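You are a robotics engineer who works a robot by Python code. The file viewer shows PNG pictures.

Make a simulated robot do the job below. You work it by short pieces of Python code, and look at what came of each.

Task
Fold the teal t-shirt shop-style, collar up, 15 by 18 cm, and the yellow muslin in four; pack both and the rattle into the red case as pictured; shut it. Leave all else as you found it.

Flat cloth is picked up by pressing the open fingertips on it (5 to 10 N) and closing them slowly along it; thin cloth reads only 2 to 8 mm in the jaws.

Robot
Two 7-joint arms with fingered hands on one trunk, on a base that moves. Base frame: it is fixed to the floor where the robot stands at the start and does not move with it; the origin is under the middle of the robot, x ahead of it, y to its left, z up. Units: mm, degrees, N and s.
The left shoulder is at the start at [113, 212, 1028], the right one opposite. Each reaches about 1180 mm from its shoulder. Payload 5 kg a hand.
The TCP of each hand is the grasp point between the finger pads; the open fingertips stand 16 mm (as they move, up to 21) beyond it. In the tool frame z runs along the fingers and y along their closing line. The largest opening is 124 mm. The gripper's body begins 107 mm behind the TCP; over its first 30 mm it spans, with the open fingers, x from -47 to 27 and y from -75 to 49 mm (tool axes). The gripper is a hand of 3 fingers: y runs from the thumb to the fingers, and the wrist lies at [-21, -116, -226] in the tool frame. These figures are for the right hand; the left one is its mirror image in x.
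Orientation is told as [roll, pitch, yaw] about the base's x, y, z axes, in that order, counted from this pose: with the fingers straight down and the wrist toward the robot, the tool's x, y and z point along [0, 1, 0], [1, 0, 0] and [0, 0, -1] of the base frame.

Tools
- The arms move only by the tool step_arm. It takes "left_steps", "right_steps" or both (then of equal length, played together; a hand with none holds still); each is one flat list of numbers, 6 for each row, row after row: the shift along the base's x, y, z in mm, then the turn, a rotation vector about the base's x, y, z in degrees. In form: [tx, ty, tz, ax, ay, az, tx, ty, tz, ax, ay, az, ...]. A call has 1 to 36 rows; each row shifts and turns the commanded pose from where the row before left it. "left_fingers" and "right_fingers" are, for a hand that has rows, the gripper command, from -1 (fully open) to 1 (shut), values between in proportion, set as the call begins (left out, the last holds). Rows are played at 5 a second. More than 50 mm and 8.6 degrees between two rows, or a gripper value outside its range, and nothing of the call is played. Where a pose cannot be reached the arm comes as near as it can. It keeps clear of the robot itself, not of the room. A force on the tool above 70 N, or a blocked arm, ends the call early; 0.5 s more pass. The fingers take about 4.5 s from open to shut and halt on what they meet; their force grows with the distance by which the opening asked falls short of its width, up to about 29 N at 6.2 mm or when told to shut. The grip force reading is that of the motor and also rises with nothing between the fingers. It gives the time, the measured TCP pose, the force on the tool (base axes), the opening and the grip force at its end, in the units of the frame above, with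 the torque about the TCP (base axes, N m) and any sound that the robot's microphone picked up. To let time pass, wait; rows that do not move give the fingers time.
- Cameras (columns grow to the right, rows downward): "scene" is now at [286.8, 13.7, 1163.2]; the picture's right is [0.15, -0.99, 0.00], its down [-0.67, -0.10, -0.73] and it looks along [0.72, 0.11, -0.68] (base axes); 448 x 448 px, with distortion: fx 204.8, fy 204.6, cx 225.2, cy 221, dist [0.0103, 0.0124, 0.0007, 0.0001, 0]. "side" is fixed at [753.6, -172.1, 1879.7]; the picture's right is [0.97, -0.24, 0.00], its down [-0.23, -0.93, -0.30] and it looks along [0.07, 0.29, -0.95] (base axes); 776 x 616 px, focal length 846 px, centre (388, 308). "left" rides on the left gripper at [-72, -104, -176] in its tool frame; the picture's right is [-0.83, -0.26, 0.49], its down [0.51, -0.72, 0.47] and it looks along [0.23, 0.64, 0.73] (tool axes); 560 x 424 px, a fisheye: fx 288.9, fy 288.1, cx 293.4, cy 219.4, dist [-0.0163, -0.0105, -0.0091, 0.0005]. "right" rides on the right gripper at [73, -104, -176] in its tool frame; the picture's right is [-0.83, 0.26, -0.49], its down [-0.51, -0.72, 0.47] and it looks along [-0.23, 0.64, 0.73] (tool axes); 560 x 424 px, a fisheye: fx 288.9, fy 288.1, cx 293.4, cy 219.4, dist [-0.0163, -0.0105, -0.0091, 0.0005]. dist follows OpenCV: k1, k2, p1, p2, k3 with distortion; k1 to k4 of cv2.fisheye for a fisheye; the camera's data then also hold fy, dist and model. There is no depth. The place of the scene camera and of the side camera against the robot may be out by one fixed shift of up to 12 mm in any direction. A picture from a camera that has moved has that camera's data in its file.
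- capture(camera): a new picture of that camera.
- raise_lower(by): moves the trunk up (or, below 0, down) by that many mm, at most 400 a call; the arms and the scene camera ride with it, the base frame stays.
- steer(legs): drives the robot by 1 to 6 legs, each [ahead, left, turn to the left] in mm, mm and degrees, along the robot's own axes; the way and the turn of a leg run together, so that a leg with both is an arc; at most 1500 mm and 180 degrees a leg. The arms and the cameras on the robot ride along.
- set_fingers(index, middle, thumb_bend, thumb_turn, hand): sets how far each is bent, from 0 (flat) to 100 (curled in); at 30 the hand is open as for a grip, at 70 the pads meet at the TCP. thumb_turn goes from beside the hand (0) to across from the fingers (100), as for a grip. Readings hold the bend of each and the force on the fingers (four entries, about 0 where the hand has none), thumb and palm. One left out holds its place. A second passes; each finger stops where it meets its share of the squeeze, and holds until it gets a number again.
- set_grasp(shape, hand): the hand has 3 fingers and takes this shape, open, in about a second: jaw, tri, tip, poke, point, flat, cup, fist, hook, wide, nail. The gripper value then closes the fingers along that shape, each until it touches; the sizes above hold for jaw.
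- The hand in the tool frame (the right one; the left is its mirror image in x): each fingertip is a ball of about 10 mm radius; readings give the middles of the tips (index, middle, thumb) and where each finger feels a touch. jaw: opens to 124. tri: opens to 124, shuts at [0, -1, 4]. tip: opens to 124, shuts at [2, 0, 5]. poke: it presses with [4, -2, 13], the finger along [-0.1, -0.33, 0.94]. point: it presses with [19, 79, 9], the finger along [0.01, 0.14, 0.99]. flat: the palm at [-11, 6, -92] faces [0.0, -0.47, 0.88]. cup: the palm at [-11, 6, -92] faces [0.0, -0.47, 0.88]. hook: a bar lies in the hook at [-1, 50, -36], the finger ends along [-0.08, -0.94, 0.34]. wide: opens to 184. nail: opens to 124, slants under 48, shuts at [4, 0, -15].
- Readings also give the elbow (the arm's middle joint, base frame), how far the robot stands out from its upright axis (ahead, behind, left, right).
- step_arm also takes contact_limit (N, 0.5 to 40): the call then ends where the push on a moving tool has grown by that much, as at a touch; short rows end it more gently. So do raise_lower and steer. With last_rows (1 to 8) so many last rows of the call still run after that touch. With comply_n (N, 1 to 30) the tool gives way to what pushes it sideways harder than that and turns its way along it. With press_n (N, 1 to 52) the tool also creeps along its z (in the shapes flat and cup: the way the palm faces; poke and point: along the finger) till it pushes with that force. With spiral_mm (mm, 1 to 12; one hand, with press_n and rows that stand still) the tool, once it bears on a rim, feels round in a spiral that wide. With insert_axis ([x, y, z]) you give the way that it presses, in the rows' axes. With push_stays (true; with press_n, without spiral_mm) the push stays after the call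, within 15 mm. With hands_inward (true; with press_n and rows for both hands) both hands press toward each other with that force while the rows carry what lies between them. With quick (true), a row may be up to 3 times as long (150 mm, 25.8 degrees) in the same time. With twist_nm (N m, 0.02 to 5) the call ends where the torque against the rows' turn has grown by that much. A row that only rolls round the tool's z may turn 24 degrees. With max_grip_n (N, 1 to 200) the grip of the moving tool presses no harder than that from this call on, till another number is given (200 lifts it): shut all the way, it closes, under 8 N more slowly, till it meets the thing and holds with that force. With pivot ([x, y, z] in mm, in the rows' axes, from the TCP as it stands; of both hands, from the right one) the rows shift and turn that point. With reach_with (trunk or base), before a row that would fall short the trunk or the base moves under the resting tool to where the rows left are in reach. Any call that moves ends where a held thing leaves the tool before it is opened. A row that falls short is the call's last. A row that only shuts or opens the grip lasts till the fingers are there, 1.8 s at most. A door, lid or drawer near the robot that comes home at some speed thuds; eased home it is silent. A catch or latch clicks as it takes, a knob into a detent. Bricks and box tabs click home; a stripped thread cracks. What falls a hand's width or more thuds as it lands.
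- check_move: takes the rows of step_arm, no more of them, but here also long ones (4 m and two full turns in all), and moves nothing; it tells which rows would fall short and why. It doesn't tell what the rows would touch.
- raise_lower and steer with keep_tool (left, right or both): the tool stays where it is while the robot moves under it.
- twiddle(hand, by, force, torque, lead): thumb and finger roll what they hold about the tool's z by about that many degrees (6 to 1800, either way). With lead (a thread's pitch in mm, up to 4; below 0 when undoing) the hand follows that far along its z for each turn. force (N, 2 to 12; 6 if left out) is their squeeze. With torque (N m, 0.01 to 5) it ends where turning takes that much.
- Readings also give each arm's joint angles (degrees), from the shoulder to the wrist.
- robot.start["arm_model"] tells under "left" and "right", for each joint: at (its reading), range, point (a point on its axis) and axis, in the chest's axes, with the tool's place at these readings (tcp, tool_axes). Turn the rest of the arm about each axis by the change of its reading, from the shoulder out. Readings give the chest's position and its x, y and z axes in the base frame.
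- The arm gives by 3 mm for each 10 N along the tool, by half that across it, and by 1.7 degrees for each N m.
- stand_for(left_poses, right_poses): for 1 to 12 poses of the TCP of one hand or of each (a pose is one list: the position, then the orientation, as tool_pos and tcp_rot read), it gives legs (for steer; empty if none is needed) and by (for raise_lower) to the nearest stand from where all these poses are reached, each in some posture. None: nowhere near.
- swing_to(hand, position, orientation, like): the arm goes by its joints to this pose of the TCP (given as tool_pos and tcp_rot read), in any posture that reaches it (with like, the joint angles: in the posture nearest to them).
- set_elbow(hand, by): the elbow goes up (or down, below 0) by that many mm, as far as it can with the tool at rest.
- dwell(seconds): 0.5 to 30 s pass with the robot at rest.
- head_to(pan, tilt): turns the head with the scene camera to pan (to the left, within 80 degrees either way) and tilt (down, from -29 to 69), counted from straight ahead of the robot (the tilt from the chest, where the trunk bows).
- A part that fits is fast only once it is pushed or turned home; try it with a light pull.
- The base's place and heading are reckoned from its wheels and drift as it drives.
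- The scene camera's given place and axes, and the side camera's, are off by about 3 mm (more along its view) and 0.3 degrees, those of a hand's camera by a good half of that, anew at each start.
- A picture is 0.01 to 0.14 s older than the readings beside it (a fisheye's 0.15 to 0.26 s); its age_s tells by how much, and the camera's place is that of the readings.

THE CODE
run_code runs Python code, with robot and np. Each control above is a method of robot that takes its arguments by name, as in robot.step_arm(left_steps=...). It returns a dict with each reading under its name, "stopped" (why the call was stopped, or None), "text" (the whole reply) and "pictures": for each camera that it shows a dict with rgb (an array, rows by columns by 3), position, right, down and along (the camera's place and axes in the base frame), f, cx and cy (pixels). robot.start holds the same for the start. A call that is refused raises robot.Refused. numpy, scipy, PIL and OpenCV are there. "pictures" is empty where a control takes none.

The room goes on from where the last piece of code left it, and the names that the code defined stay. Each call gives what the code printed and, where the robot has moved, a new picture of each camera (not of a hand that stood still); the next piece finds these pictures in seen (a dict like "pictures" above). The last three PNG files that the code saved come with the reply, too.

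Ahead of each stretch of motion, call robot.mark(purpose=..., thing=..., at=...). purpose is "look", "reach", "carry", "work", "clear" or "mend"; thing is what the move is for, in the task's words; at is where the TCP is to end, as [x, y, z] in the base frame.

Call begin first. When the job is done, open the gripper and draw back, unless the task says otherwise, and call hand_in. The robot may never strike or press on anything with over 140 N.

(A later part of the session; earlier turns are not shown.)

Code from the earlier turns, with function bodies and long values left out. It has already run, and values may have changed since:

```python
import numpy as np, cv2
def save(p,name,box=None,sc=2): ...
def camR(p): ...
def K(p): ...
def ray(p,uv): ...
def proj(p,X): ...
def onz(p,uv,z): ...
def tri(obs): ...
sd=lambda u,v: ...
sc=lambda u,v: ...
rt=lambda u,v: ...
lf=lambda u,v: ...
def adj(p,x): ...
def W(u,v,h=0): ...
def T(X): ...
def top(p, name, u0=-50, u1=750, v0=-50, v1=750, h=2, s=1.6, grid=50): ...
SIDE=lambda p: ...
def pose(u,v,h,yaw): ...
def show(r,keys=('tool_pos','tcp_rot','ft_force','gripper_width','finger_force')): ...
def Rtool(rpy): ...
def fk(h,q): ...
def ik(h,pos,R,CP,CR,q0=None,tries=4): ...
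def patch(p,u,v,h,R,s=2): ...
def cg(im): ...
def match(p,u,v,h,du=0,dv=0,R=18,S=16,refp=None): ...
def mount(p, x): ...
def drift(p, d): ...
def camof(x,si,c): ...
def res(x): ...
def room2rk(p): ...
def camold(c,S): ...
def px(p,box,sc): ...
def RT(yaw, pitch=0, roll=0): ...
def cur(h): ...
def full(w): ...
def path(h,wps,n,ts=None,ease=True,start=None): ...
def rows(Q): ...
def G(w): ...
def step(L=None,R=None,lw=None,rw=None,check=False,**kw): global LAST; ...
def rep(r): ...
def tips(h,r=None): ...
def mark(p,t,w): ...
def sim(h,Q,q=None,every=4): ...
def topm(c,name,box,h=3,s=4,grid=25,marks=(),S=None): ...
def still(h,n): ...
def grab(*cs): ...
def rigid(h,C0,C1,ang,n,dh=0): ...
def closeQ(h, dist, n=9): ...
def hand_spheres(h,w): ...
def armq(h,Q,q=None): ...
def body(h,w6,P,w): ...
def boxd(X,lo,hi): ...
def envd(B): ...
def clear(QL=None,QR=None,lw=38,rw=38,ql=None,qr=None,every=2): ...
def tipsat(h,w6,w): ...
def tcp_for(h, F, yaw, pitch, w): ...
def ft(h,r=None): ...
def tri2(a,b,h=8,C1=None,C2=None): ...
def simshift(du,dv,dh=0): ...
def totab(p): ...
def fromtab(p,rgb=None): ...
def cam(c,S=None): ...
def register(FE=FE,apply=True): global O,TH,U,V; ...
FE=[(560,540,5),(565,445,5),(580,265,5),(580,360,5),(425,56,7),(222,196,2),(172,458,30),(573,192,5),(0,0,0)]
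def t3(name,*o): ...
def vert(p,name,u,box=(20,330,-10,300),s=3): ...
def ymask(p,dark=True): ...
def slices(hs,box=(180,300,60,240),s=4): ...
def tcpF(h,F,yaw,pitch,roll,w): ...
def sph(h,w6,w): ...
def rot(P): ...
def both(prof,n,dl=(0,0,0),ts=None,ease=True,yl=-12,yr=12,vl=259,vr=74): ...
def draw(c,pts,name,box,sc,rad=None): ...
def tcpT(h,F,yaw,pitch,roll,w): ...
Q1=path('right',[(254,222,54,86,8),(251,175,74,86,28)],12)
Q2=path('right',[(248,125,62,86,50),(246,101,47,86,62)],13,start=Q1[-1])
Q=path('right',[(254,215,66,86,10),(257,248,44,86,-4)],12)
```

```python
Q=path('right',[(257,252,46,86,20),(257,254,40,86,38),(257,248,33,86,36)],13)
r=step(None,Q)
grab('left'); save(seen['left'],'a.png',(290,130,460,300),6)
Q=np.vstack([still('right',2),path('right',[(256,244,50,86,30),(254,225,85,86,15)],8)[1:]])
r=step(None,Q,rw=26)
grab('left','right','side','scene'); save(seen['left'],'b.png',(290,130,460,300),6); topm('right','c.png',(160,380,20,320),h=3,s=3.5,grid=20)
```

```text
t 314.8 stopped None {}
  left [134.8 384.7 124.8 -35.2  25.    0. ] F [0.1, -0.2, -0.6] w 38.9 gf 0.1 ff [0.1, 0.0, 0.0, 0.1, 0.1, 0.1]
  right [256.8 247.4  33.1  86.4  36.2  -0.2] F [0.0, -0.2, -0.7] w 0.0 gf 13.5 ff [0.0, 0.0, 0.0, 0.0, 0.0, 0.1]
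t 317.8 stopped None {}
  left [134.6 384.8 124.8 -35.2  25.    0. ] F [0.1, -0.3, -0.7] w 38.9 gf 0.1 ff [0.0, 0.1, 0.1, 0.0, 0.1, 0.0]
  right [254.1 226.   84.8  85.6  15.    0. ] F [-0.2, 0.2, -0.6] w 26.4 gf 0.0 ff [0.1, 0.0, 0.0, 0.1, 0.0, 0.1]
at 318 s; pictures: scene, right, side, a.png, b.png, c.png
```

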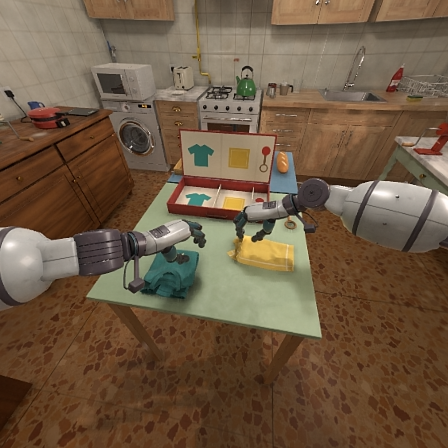

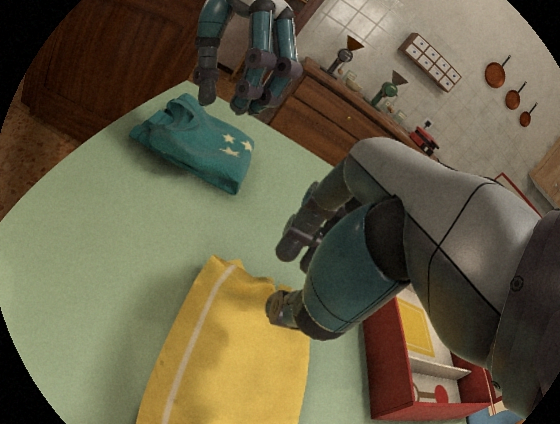

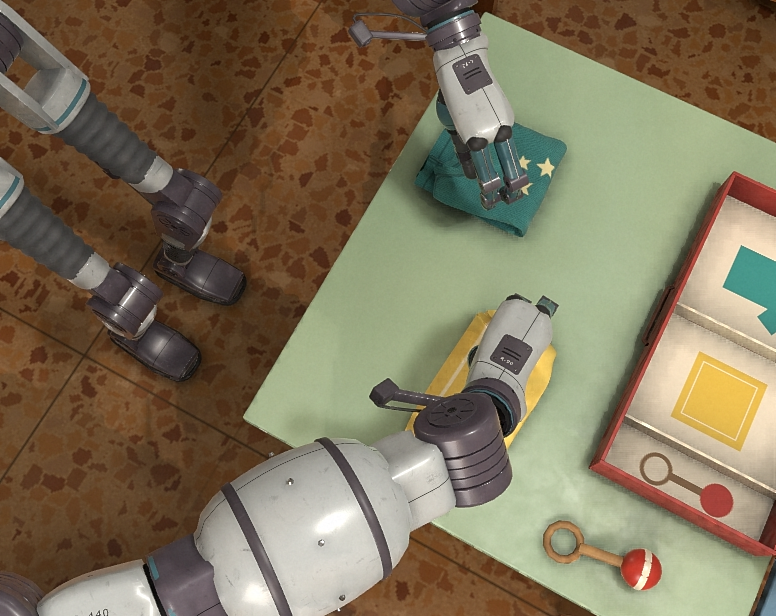

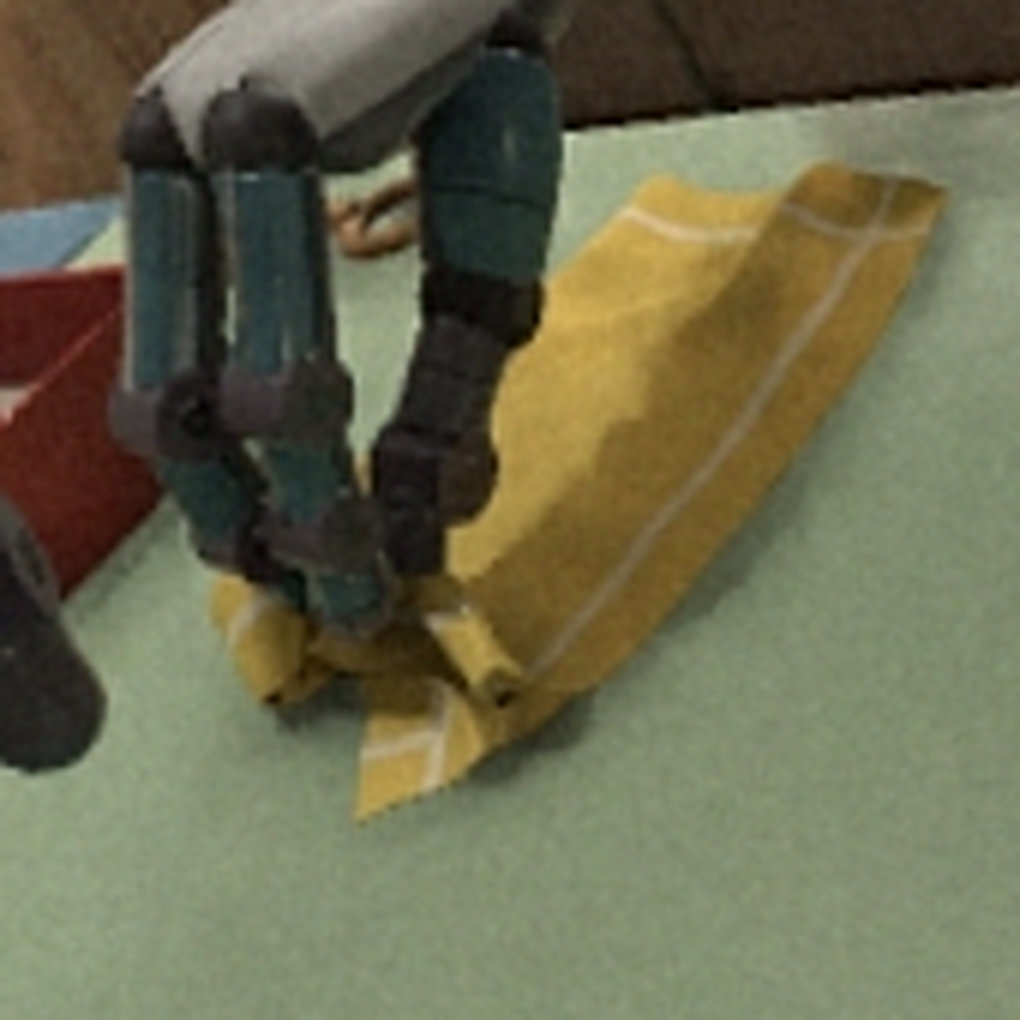

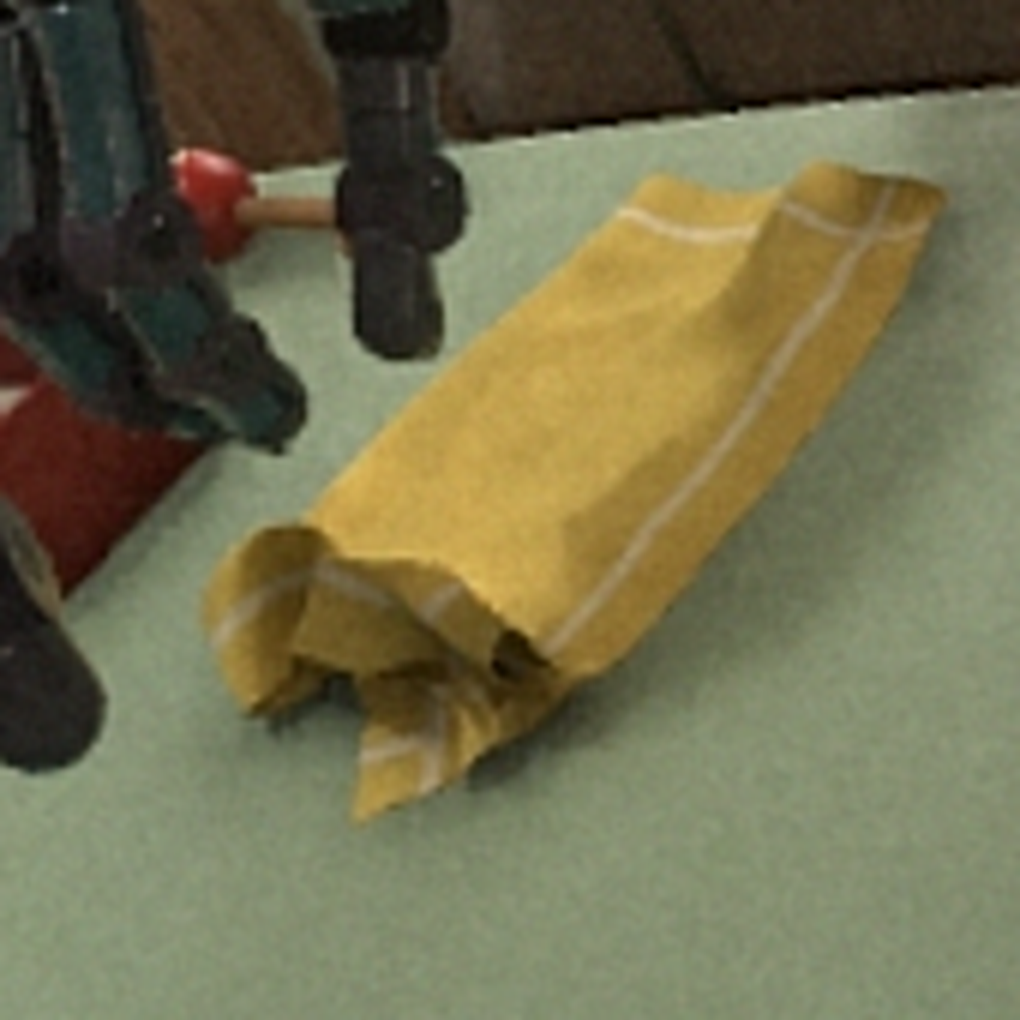

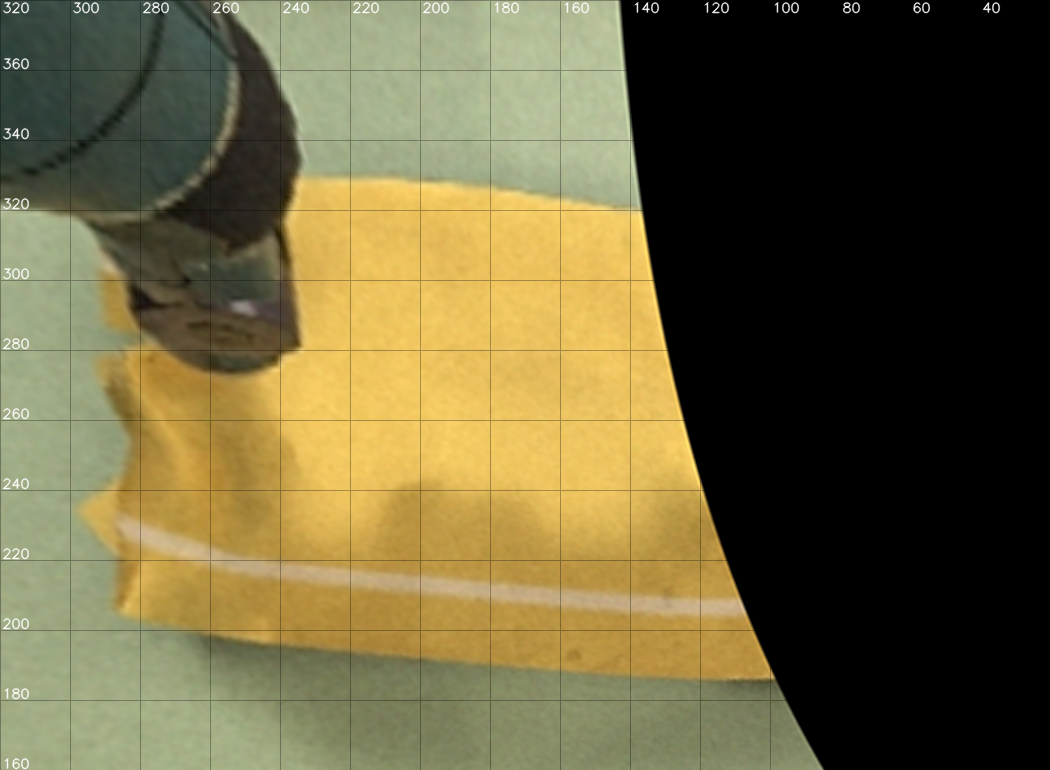

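```python
mark('reach','yellow muslin',(255,95,60))
r=step(None,path('right',[(254,150,88,86,6),(254,98,62,86,0.5)],10),rw=30)
grab('left','right','side','scene'); save(seen['left'],'a.png',(290,130,460,300),6); topm('right','b.png',(160,380,20,320),h=3,s=3.5,grid=20); topm('side','c.png',(160,380,20,320),h=3,s=3.5,grid=20)
```

```text
t 320.3 stopped None {}
  left [134.8 384.8 124.8 -35.2  25.    0. ] F [0.0, -0.3, -0.7] w 38.9 gf 0.2 ff [0.1, 0.0, 0.0, 0.1, 0.0, 0.0]
  right [253.5  97.6  61.6  86.3   0.4   0.2] F [0.1, 0.3, -0.2] w 29.9 gf 0.1 ff [0.0, 0.1, 0.0, 0.0, 0.0, 0.1]
at 320 s; pictures: scene, right, side, a.png, b.png, c.png
```

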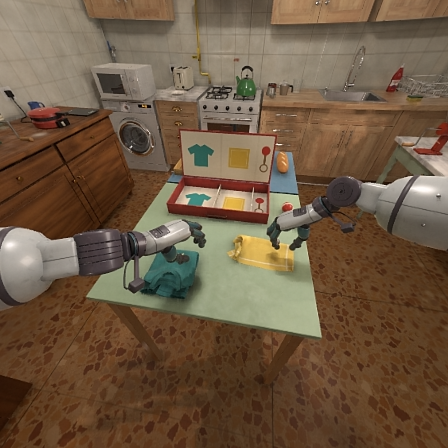

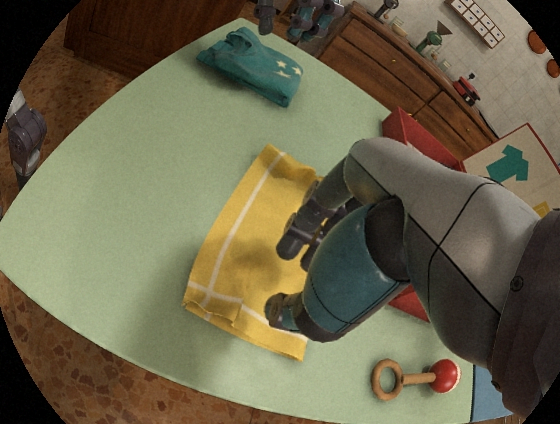

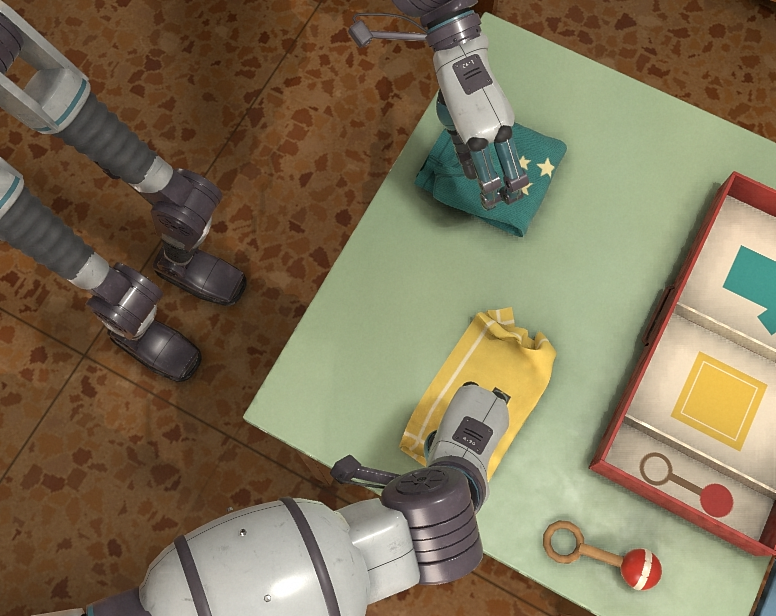

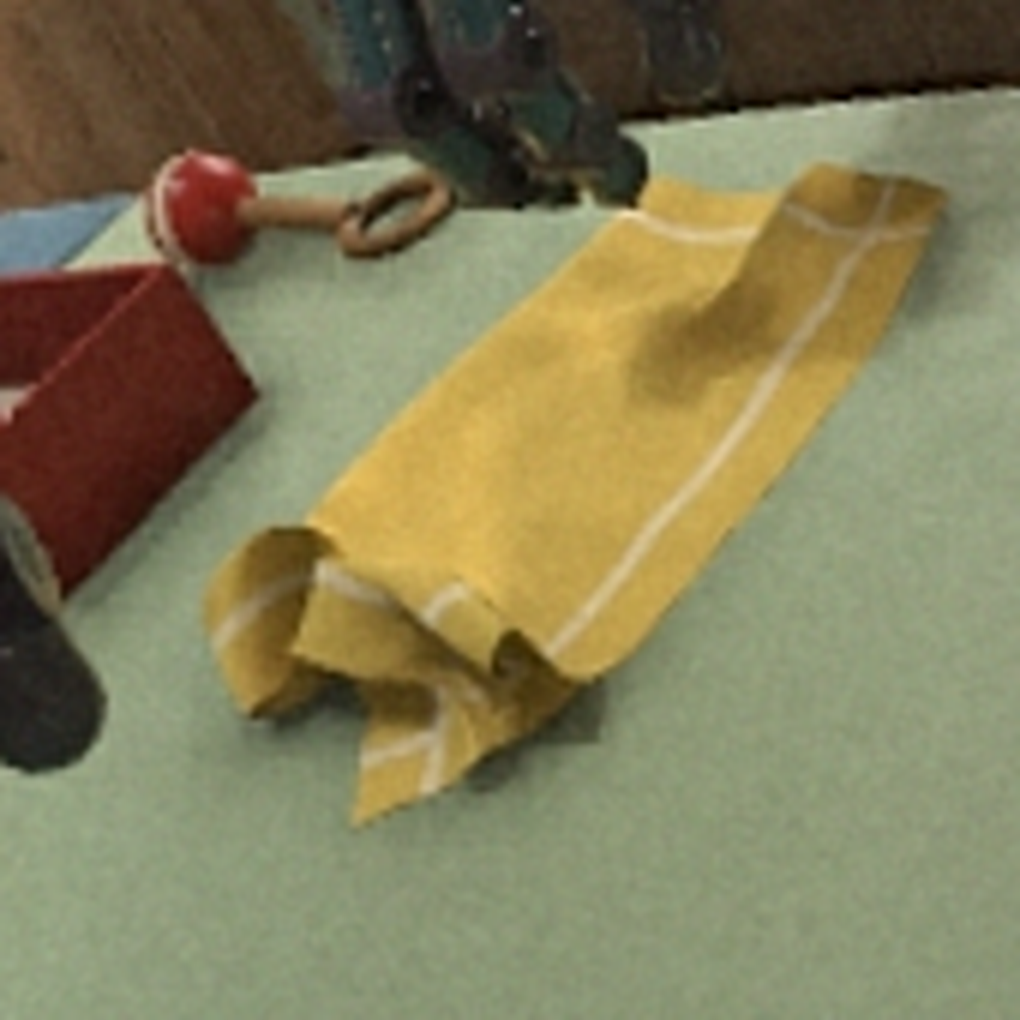

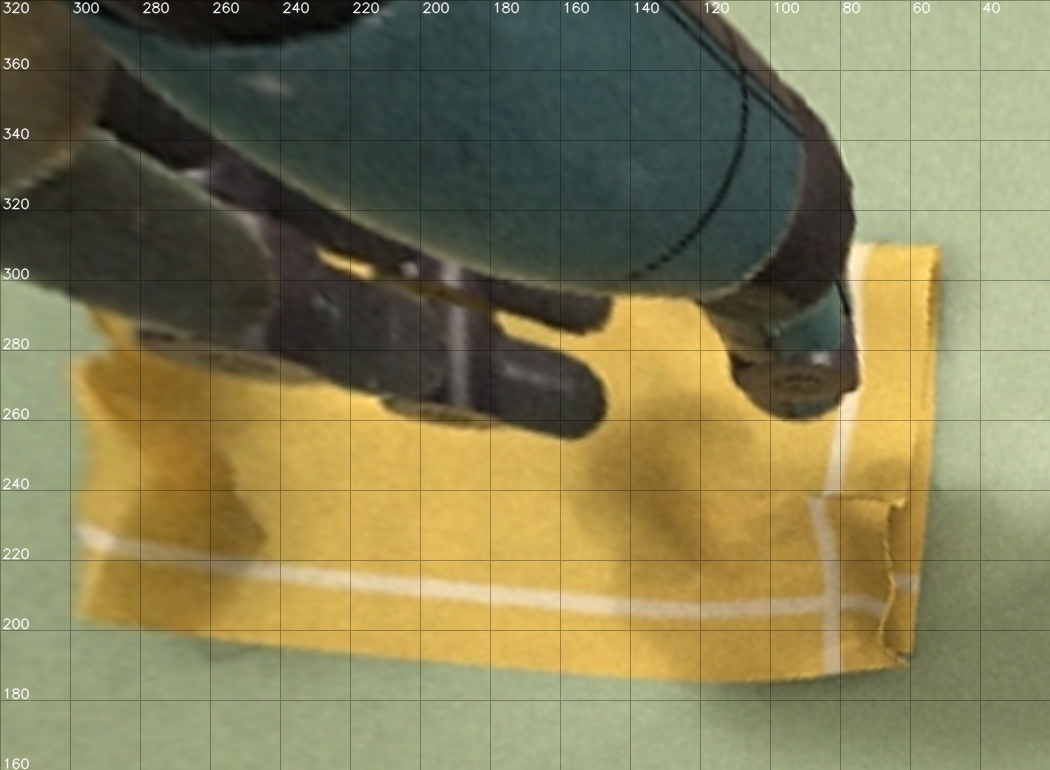

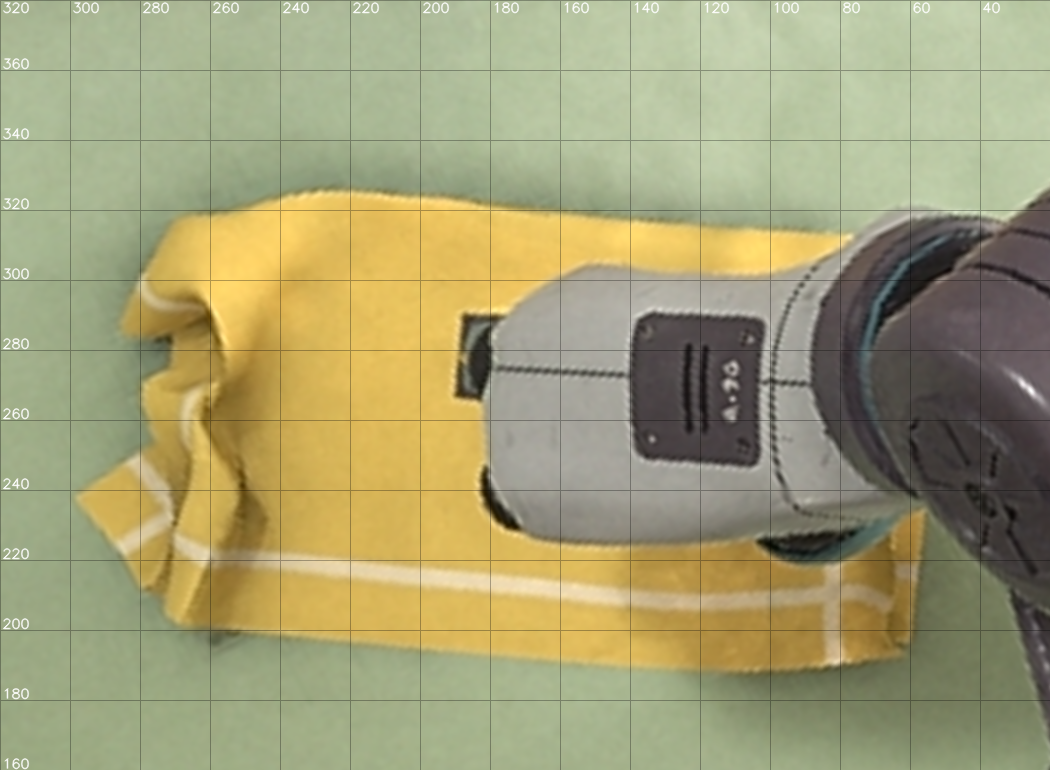

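```python
P=tcp_for('right',(256,122,19),87,-10,30); print(np.round(P,1))
mark('work','yellow muslin',(P[0],P[1]-92,P[2]))
r=step(None,path('right',[P],6))
r=step(None,still('right',4),press_n=2.5); print(tips('right').round(1))
c=cur('right'); Q=path('right',[(c[0],c[1]-92,c[2],c[3]+2.5,c[4])],14)
r=step(None,Q,press_n=2.5)
grab('left','right','side','scene'); save(seen['right'],'a.png',(130,150,400,424),4); topm('scene','b.png',(160,380,-70,230),h=3,s=3.5,grid=20); topm('side','c.png',(160,380,-70,230),h=3,s=3.5,grid=20)
```

```text
[251.3  98.3  27.3  87.  -10. ]
t 321.9 stopped None {}
  left [134.8 384.7 124.9 -35.2  25.    0. ] F [0.0, -0.2, -0.6] w 38.9 gf 0.0 ff [0.1, 0.0, 0.1, 0.0, 0.1, 0.1]
  right [251.8  98.7  27.8  86.7  -9.9  -0.2] F [0.1, -0.3, -0.4] w 29.9 gf 0.0 ff [0.0, 0.1, 0.0, 0.0, 0.0, 0.1]
t 323.0 stopped None {}
  left [134.7 384.7 124.7 -35.2  25.    0. ] F [0.1, -0.2, -0.8] w 38.9 gf 0.0 ff [0.1, 0.1, 0.0, 0.0, 0.0, 0.1]
  right [251.8  97.5  23.4  86.7  -9.8  -0.2] F [-0.1, 0.1, 0.0] w 29.9 gf 0.1 ff [0.0, 0.1, 0.1, 0.1, 0.0, 0.0]
[[244.2 120.3  14.7]
 [268.5 120.4  14.4]
 [250.6  71.9  24.8]]
t 326.2 stopped None {}
  left [134.5 384.6 124.9 -35.2  25.    0. ] F [0.0, -0.3, -0.5] w 38.9 gf 0.0 ff [0.0, 0.0, 0.0, 0.0, 0.0, 0.0]
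  right [251.1   5.3  24.   89.2  -9.7   0. ] F [0.3, 0.3, 2.0] w 29.6 gf 0.0 ff [0.0, 0.1, 0.0, 0.0, 0.0, 0.1]
at 326 s; pictures: scene, right, side, a.png, b.png, c.png
```

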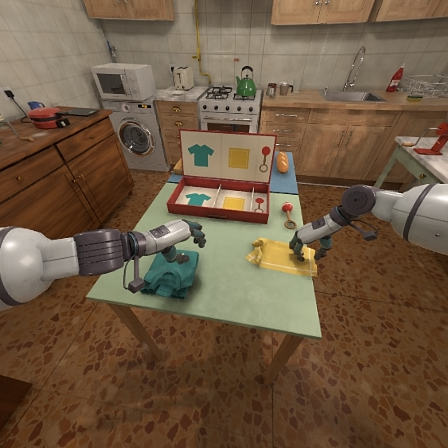

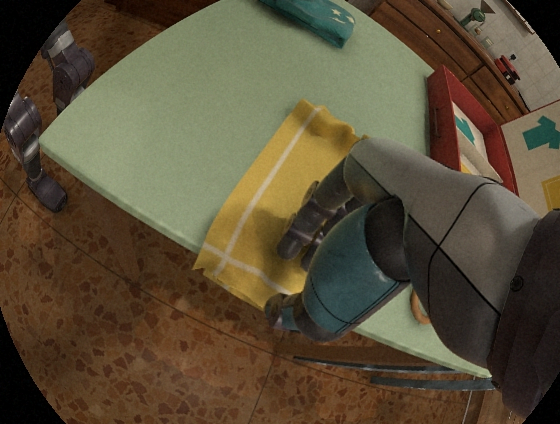

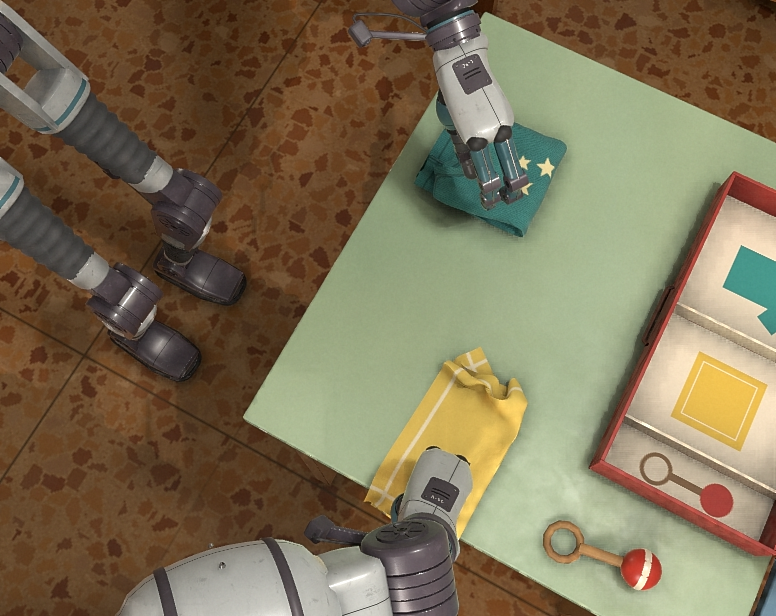

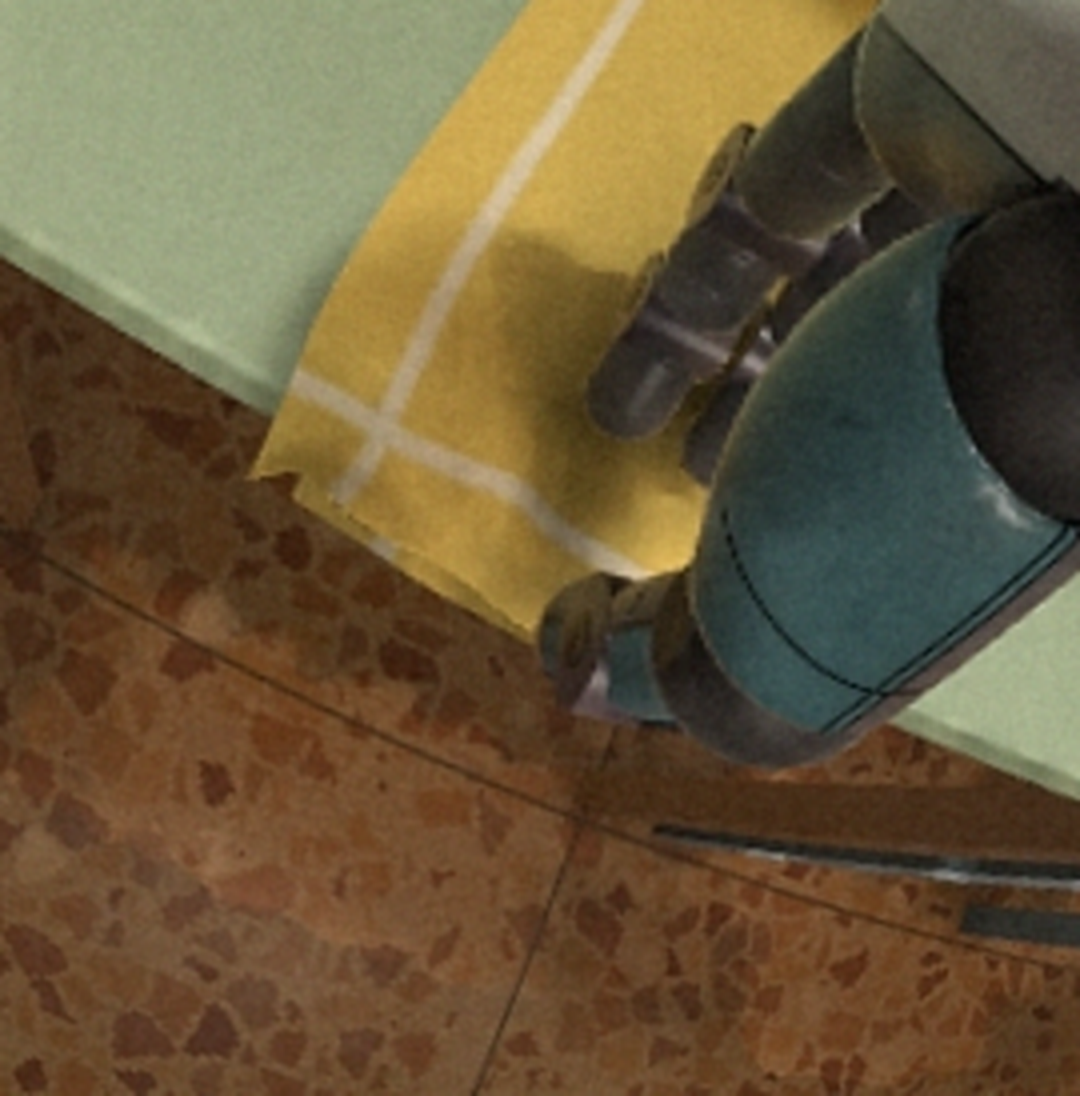

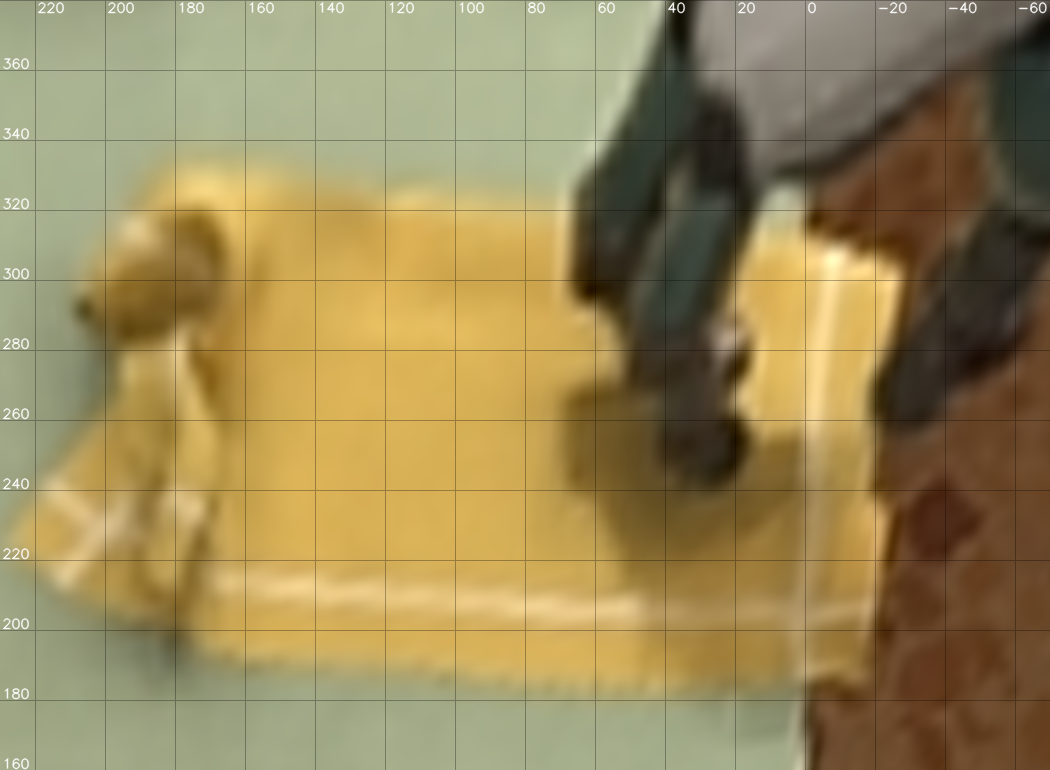

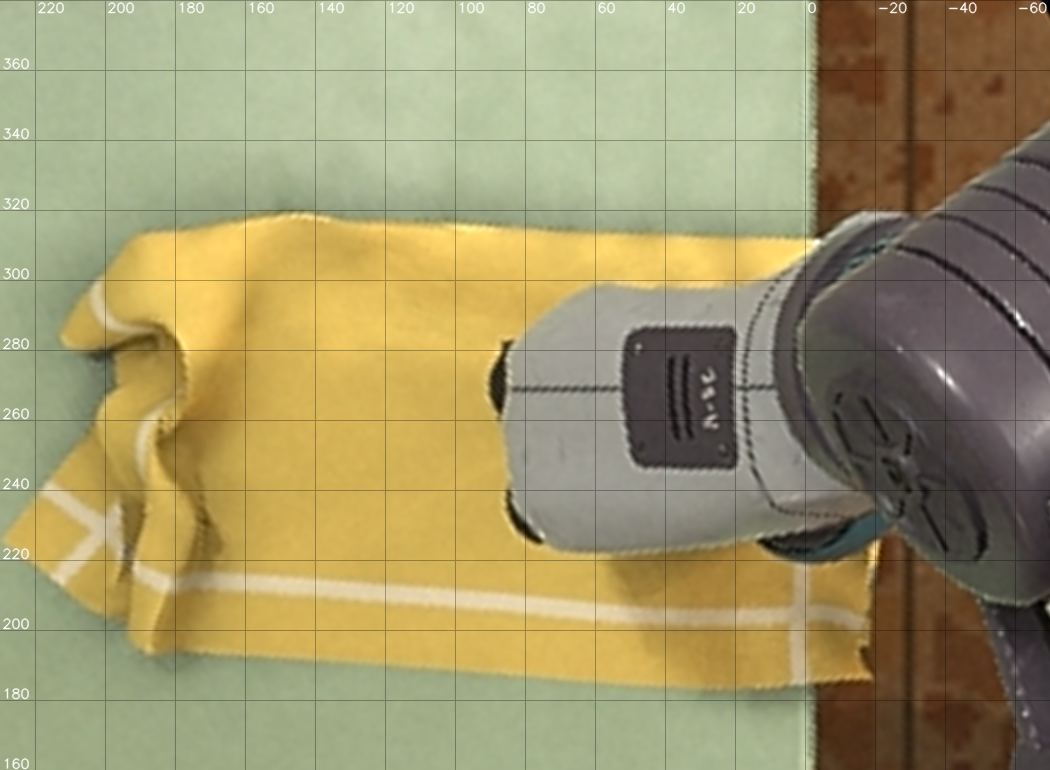

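```python
grab('right','left','side','scene')
print(cur('right'),cur('left'))
print(ft('right'),tips('right'))
topm('side','a.png',(0,450,-100,600),h=2,s=2,grid=50)
save(cam('left'),'b.png',None,2)
save(cam('right'),'c.png',None,2)
```

```text
[251.1   5.3  24.   89.2  -9.7   0. ] [134.5 384.6 124.9 -35.2  25.    0. ]
(array([0. , 0.4, 2. ]), array([ 0.1, -0. , -0. ])) [[242.2  28.6  15.2]
 [266.8  28.9  15. ]
 [251.  -20.3  25.3]]
at 326 s; pictures: a.png, b.png, c.png
```

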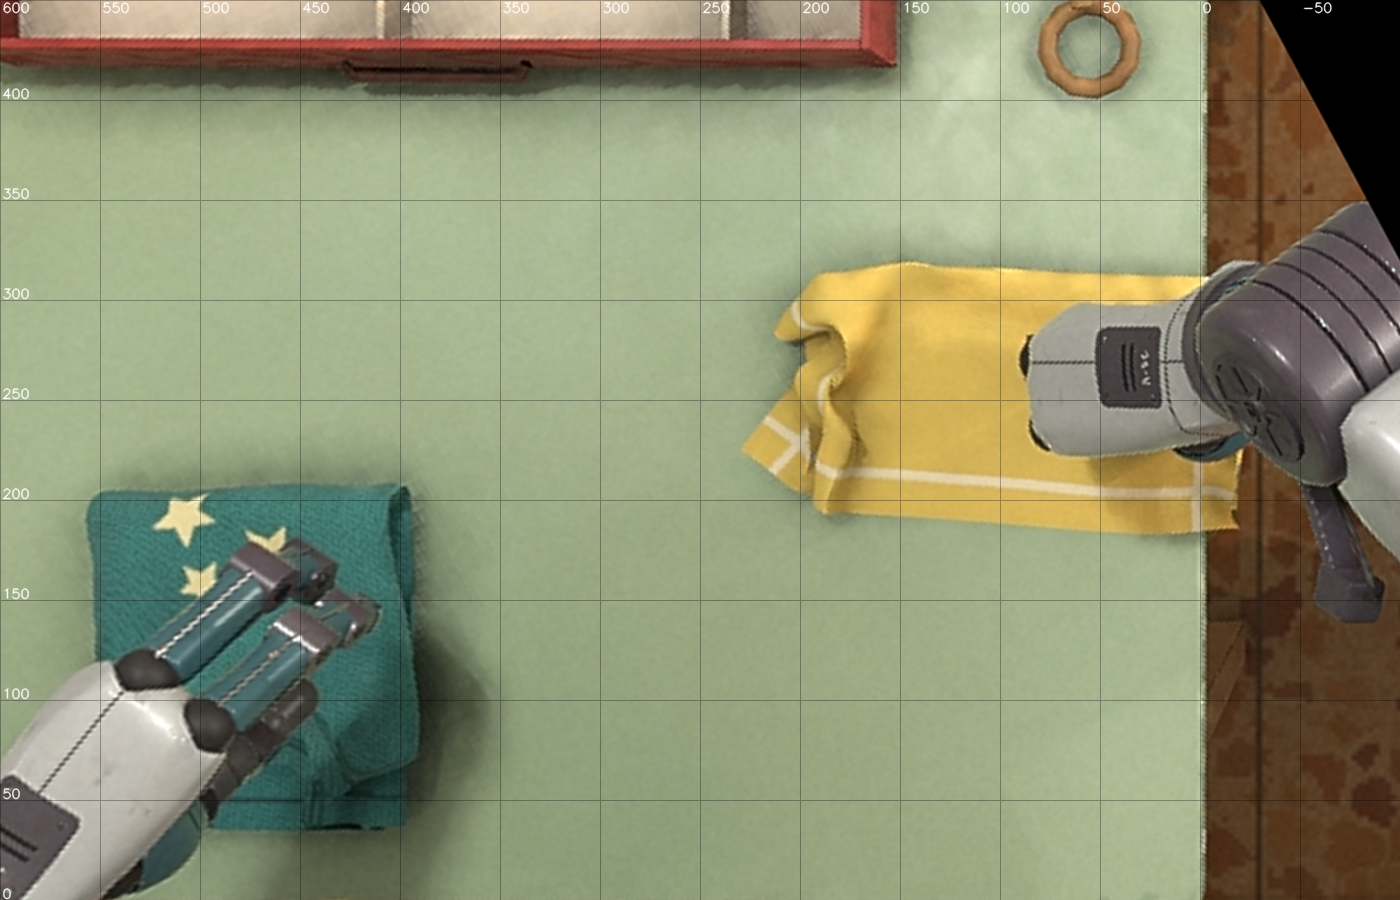

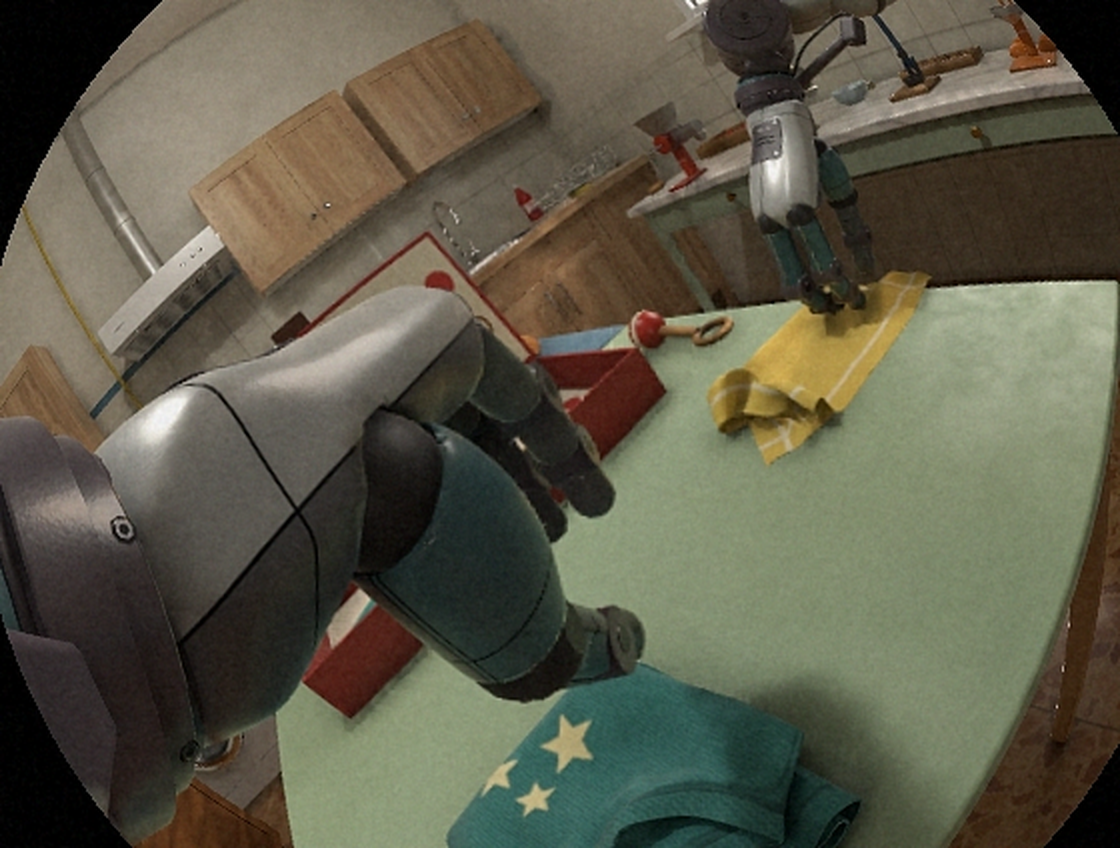

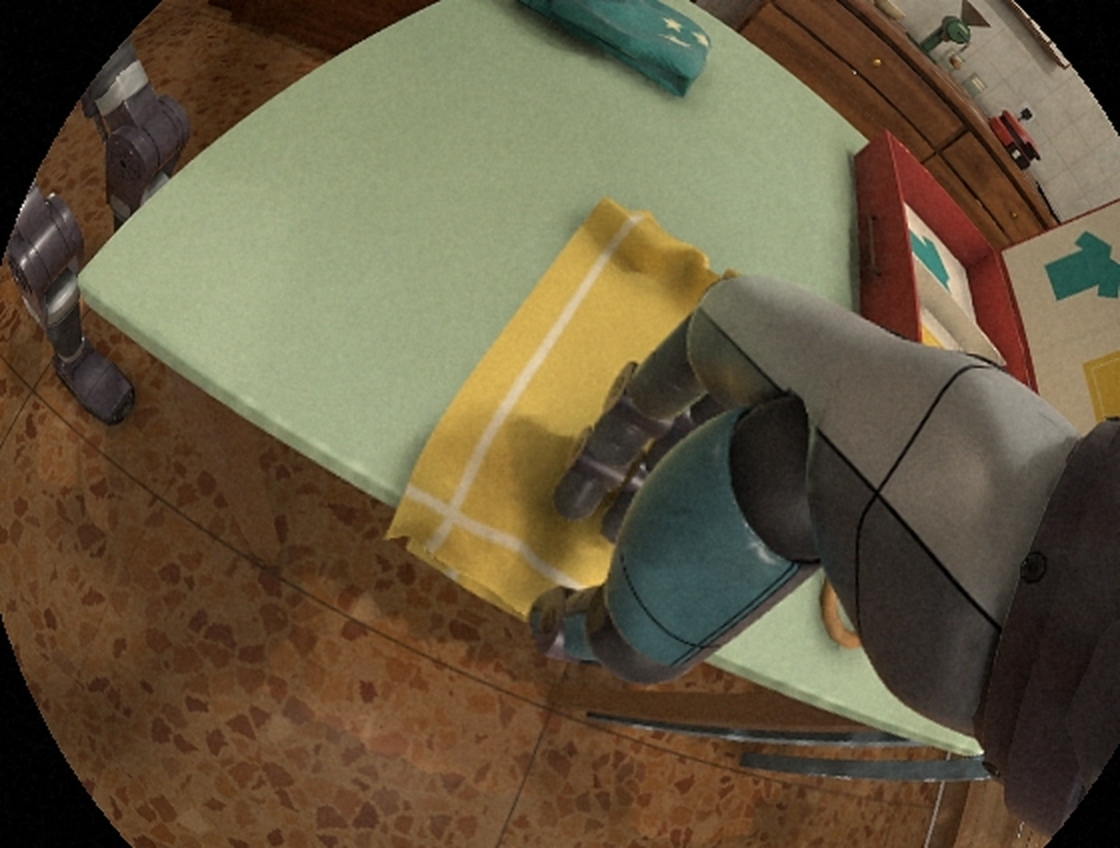

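```python
save(cam('left'),'a.png',(330,120,480,250),8)
save(cam('right'),'b.png',(170,80,390,330),5)
topm('side','c.png',(160,340,120,260),h=8,s=6,grid=20)
print(FE)
```

```text
[(560, 540, 5), (565, 445, 5), (580, 265, 5), (580, 360, 5), (425, 56, 7), (222, 196, 2), (172, 458, 30), (573, 192, 5), (0, 0, 0)]
at 326 s; pictures: a.png, b.png, c.png
```

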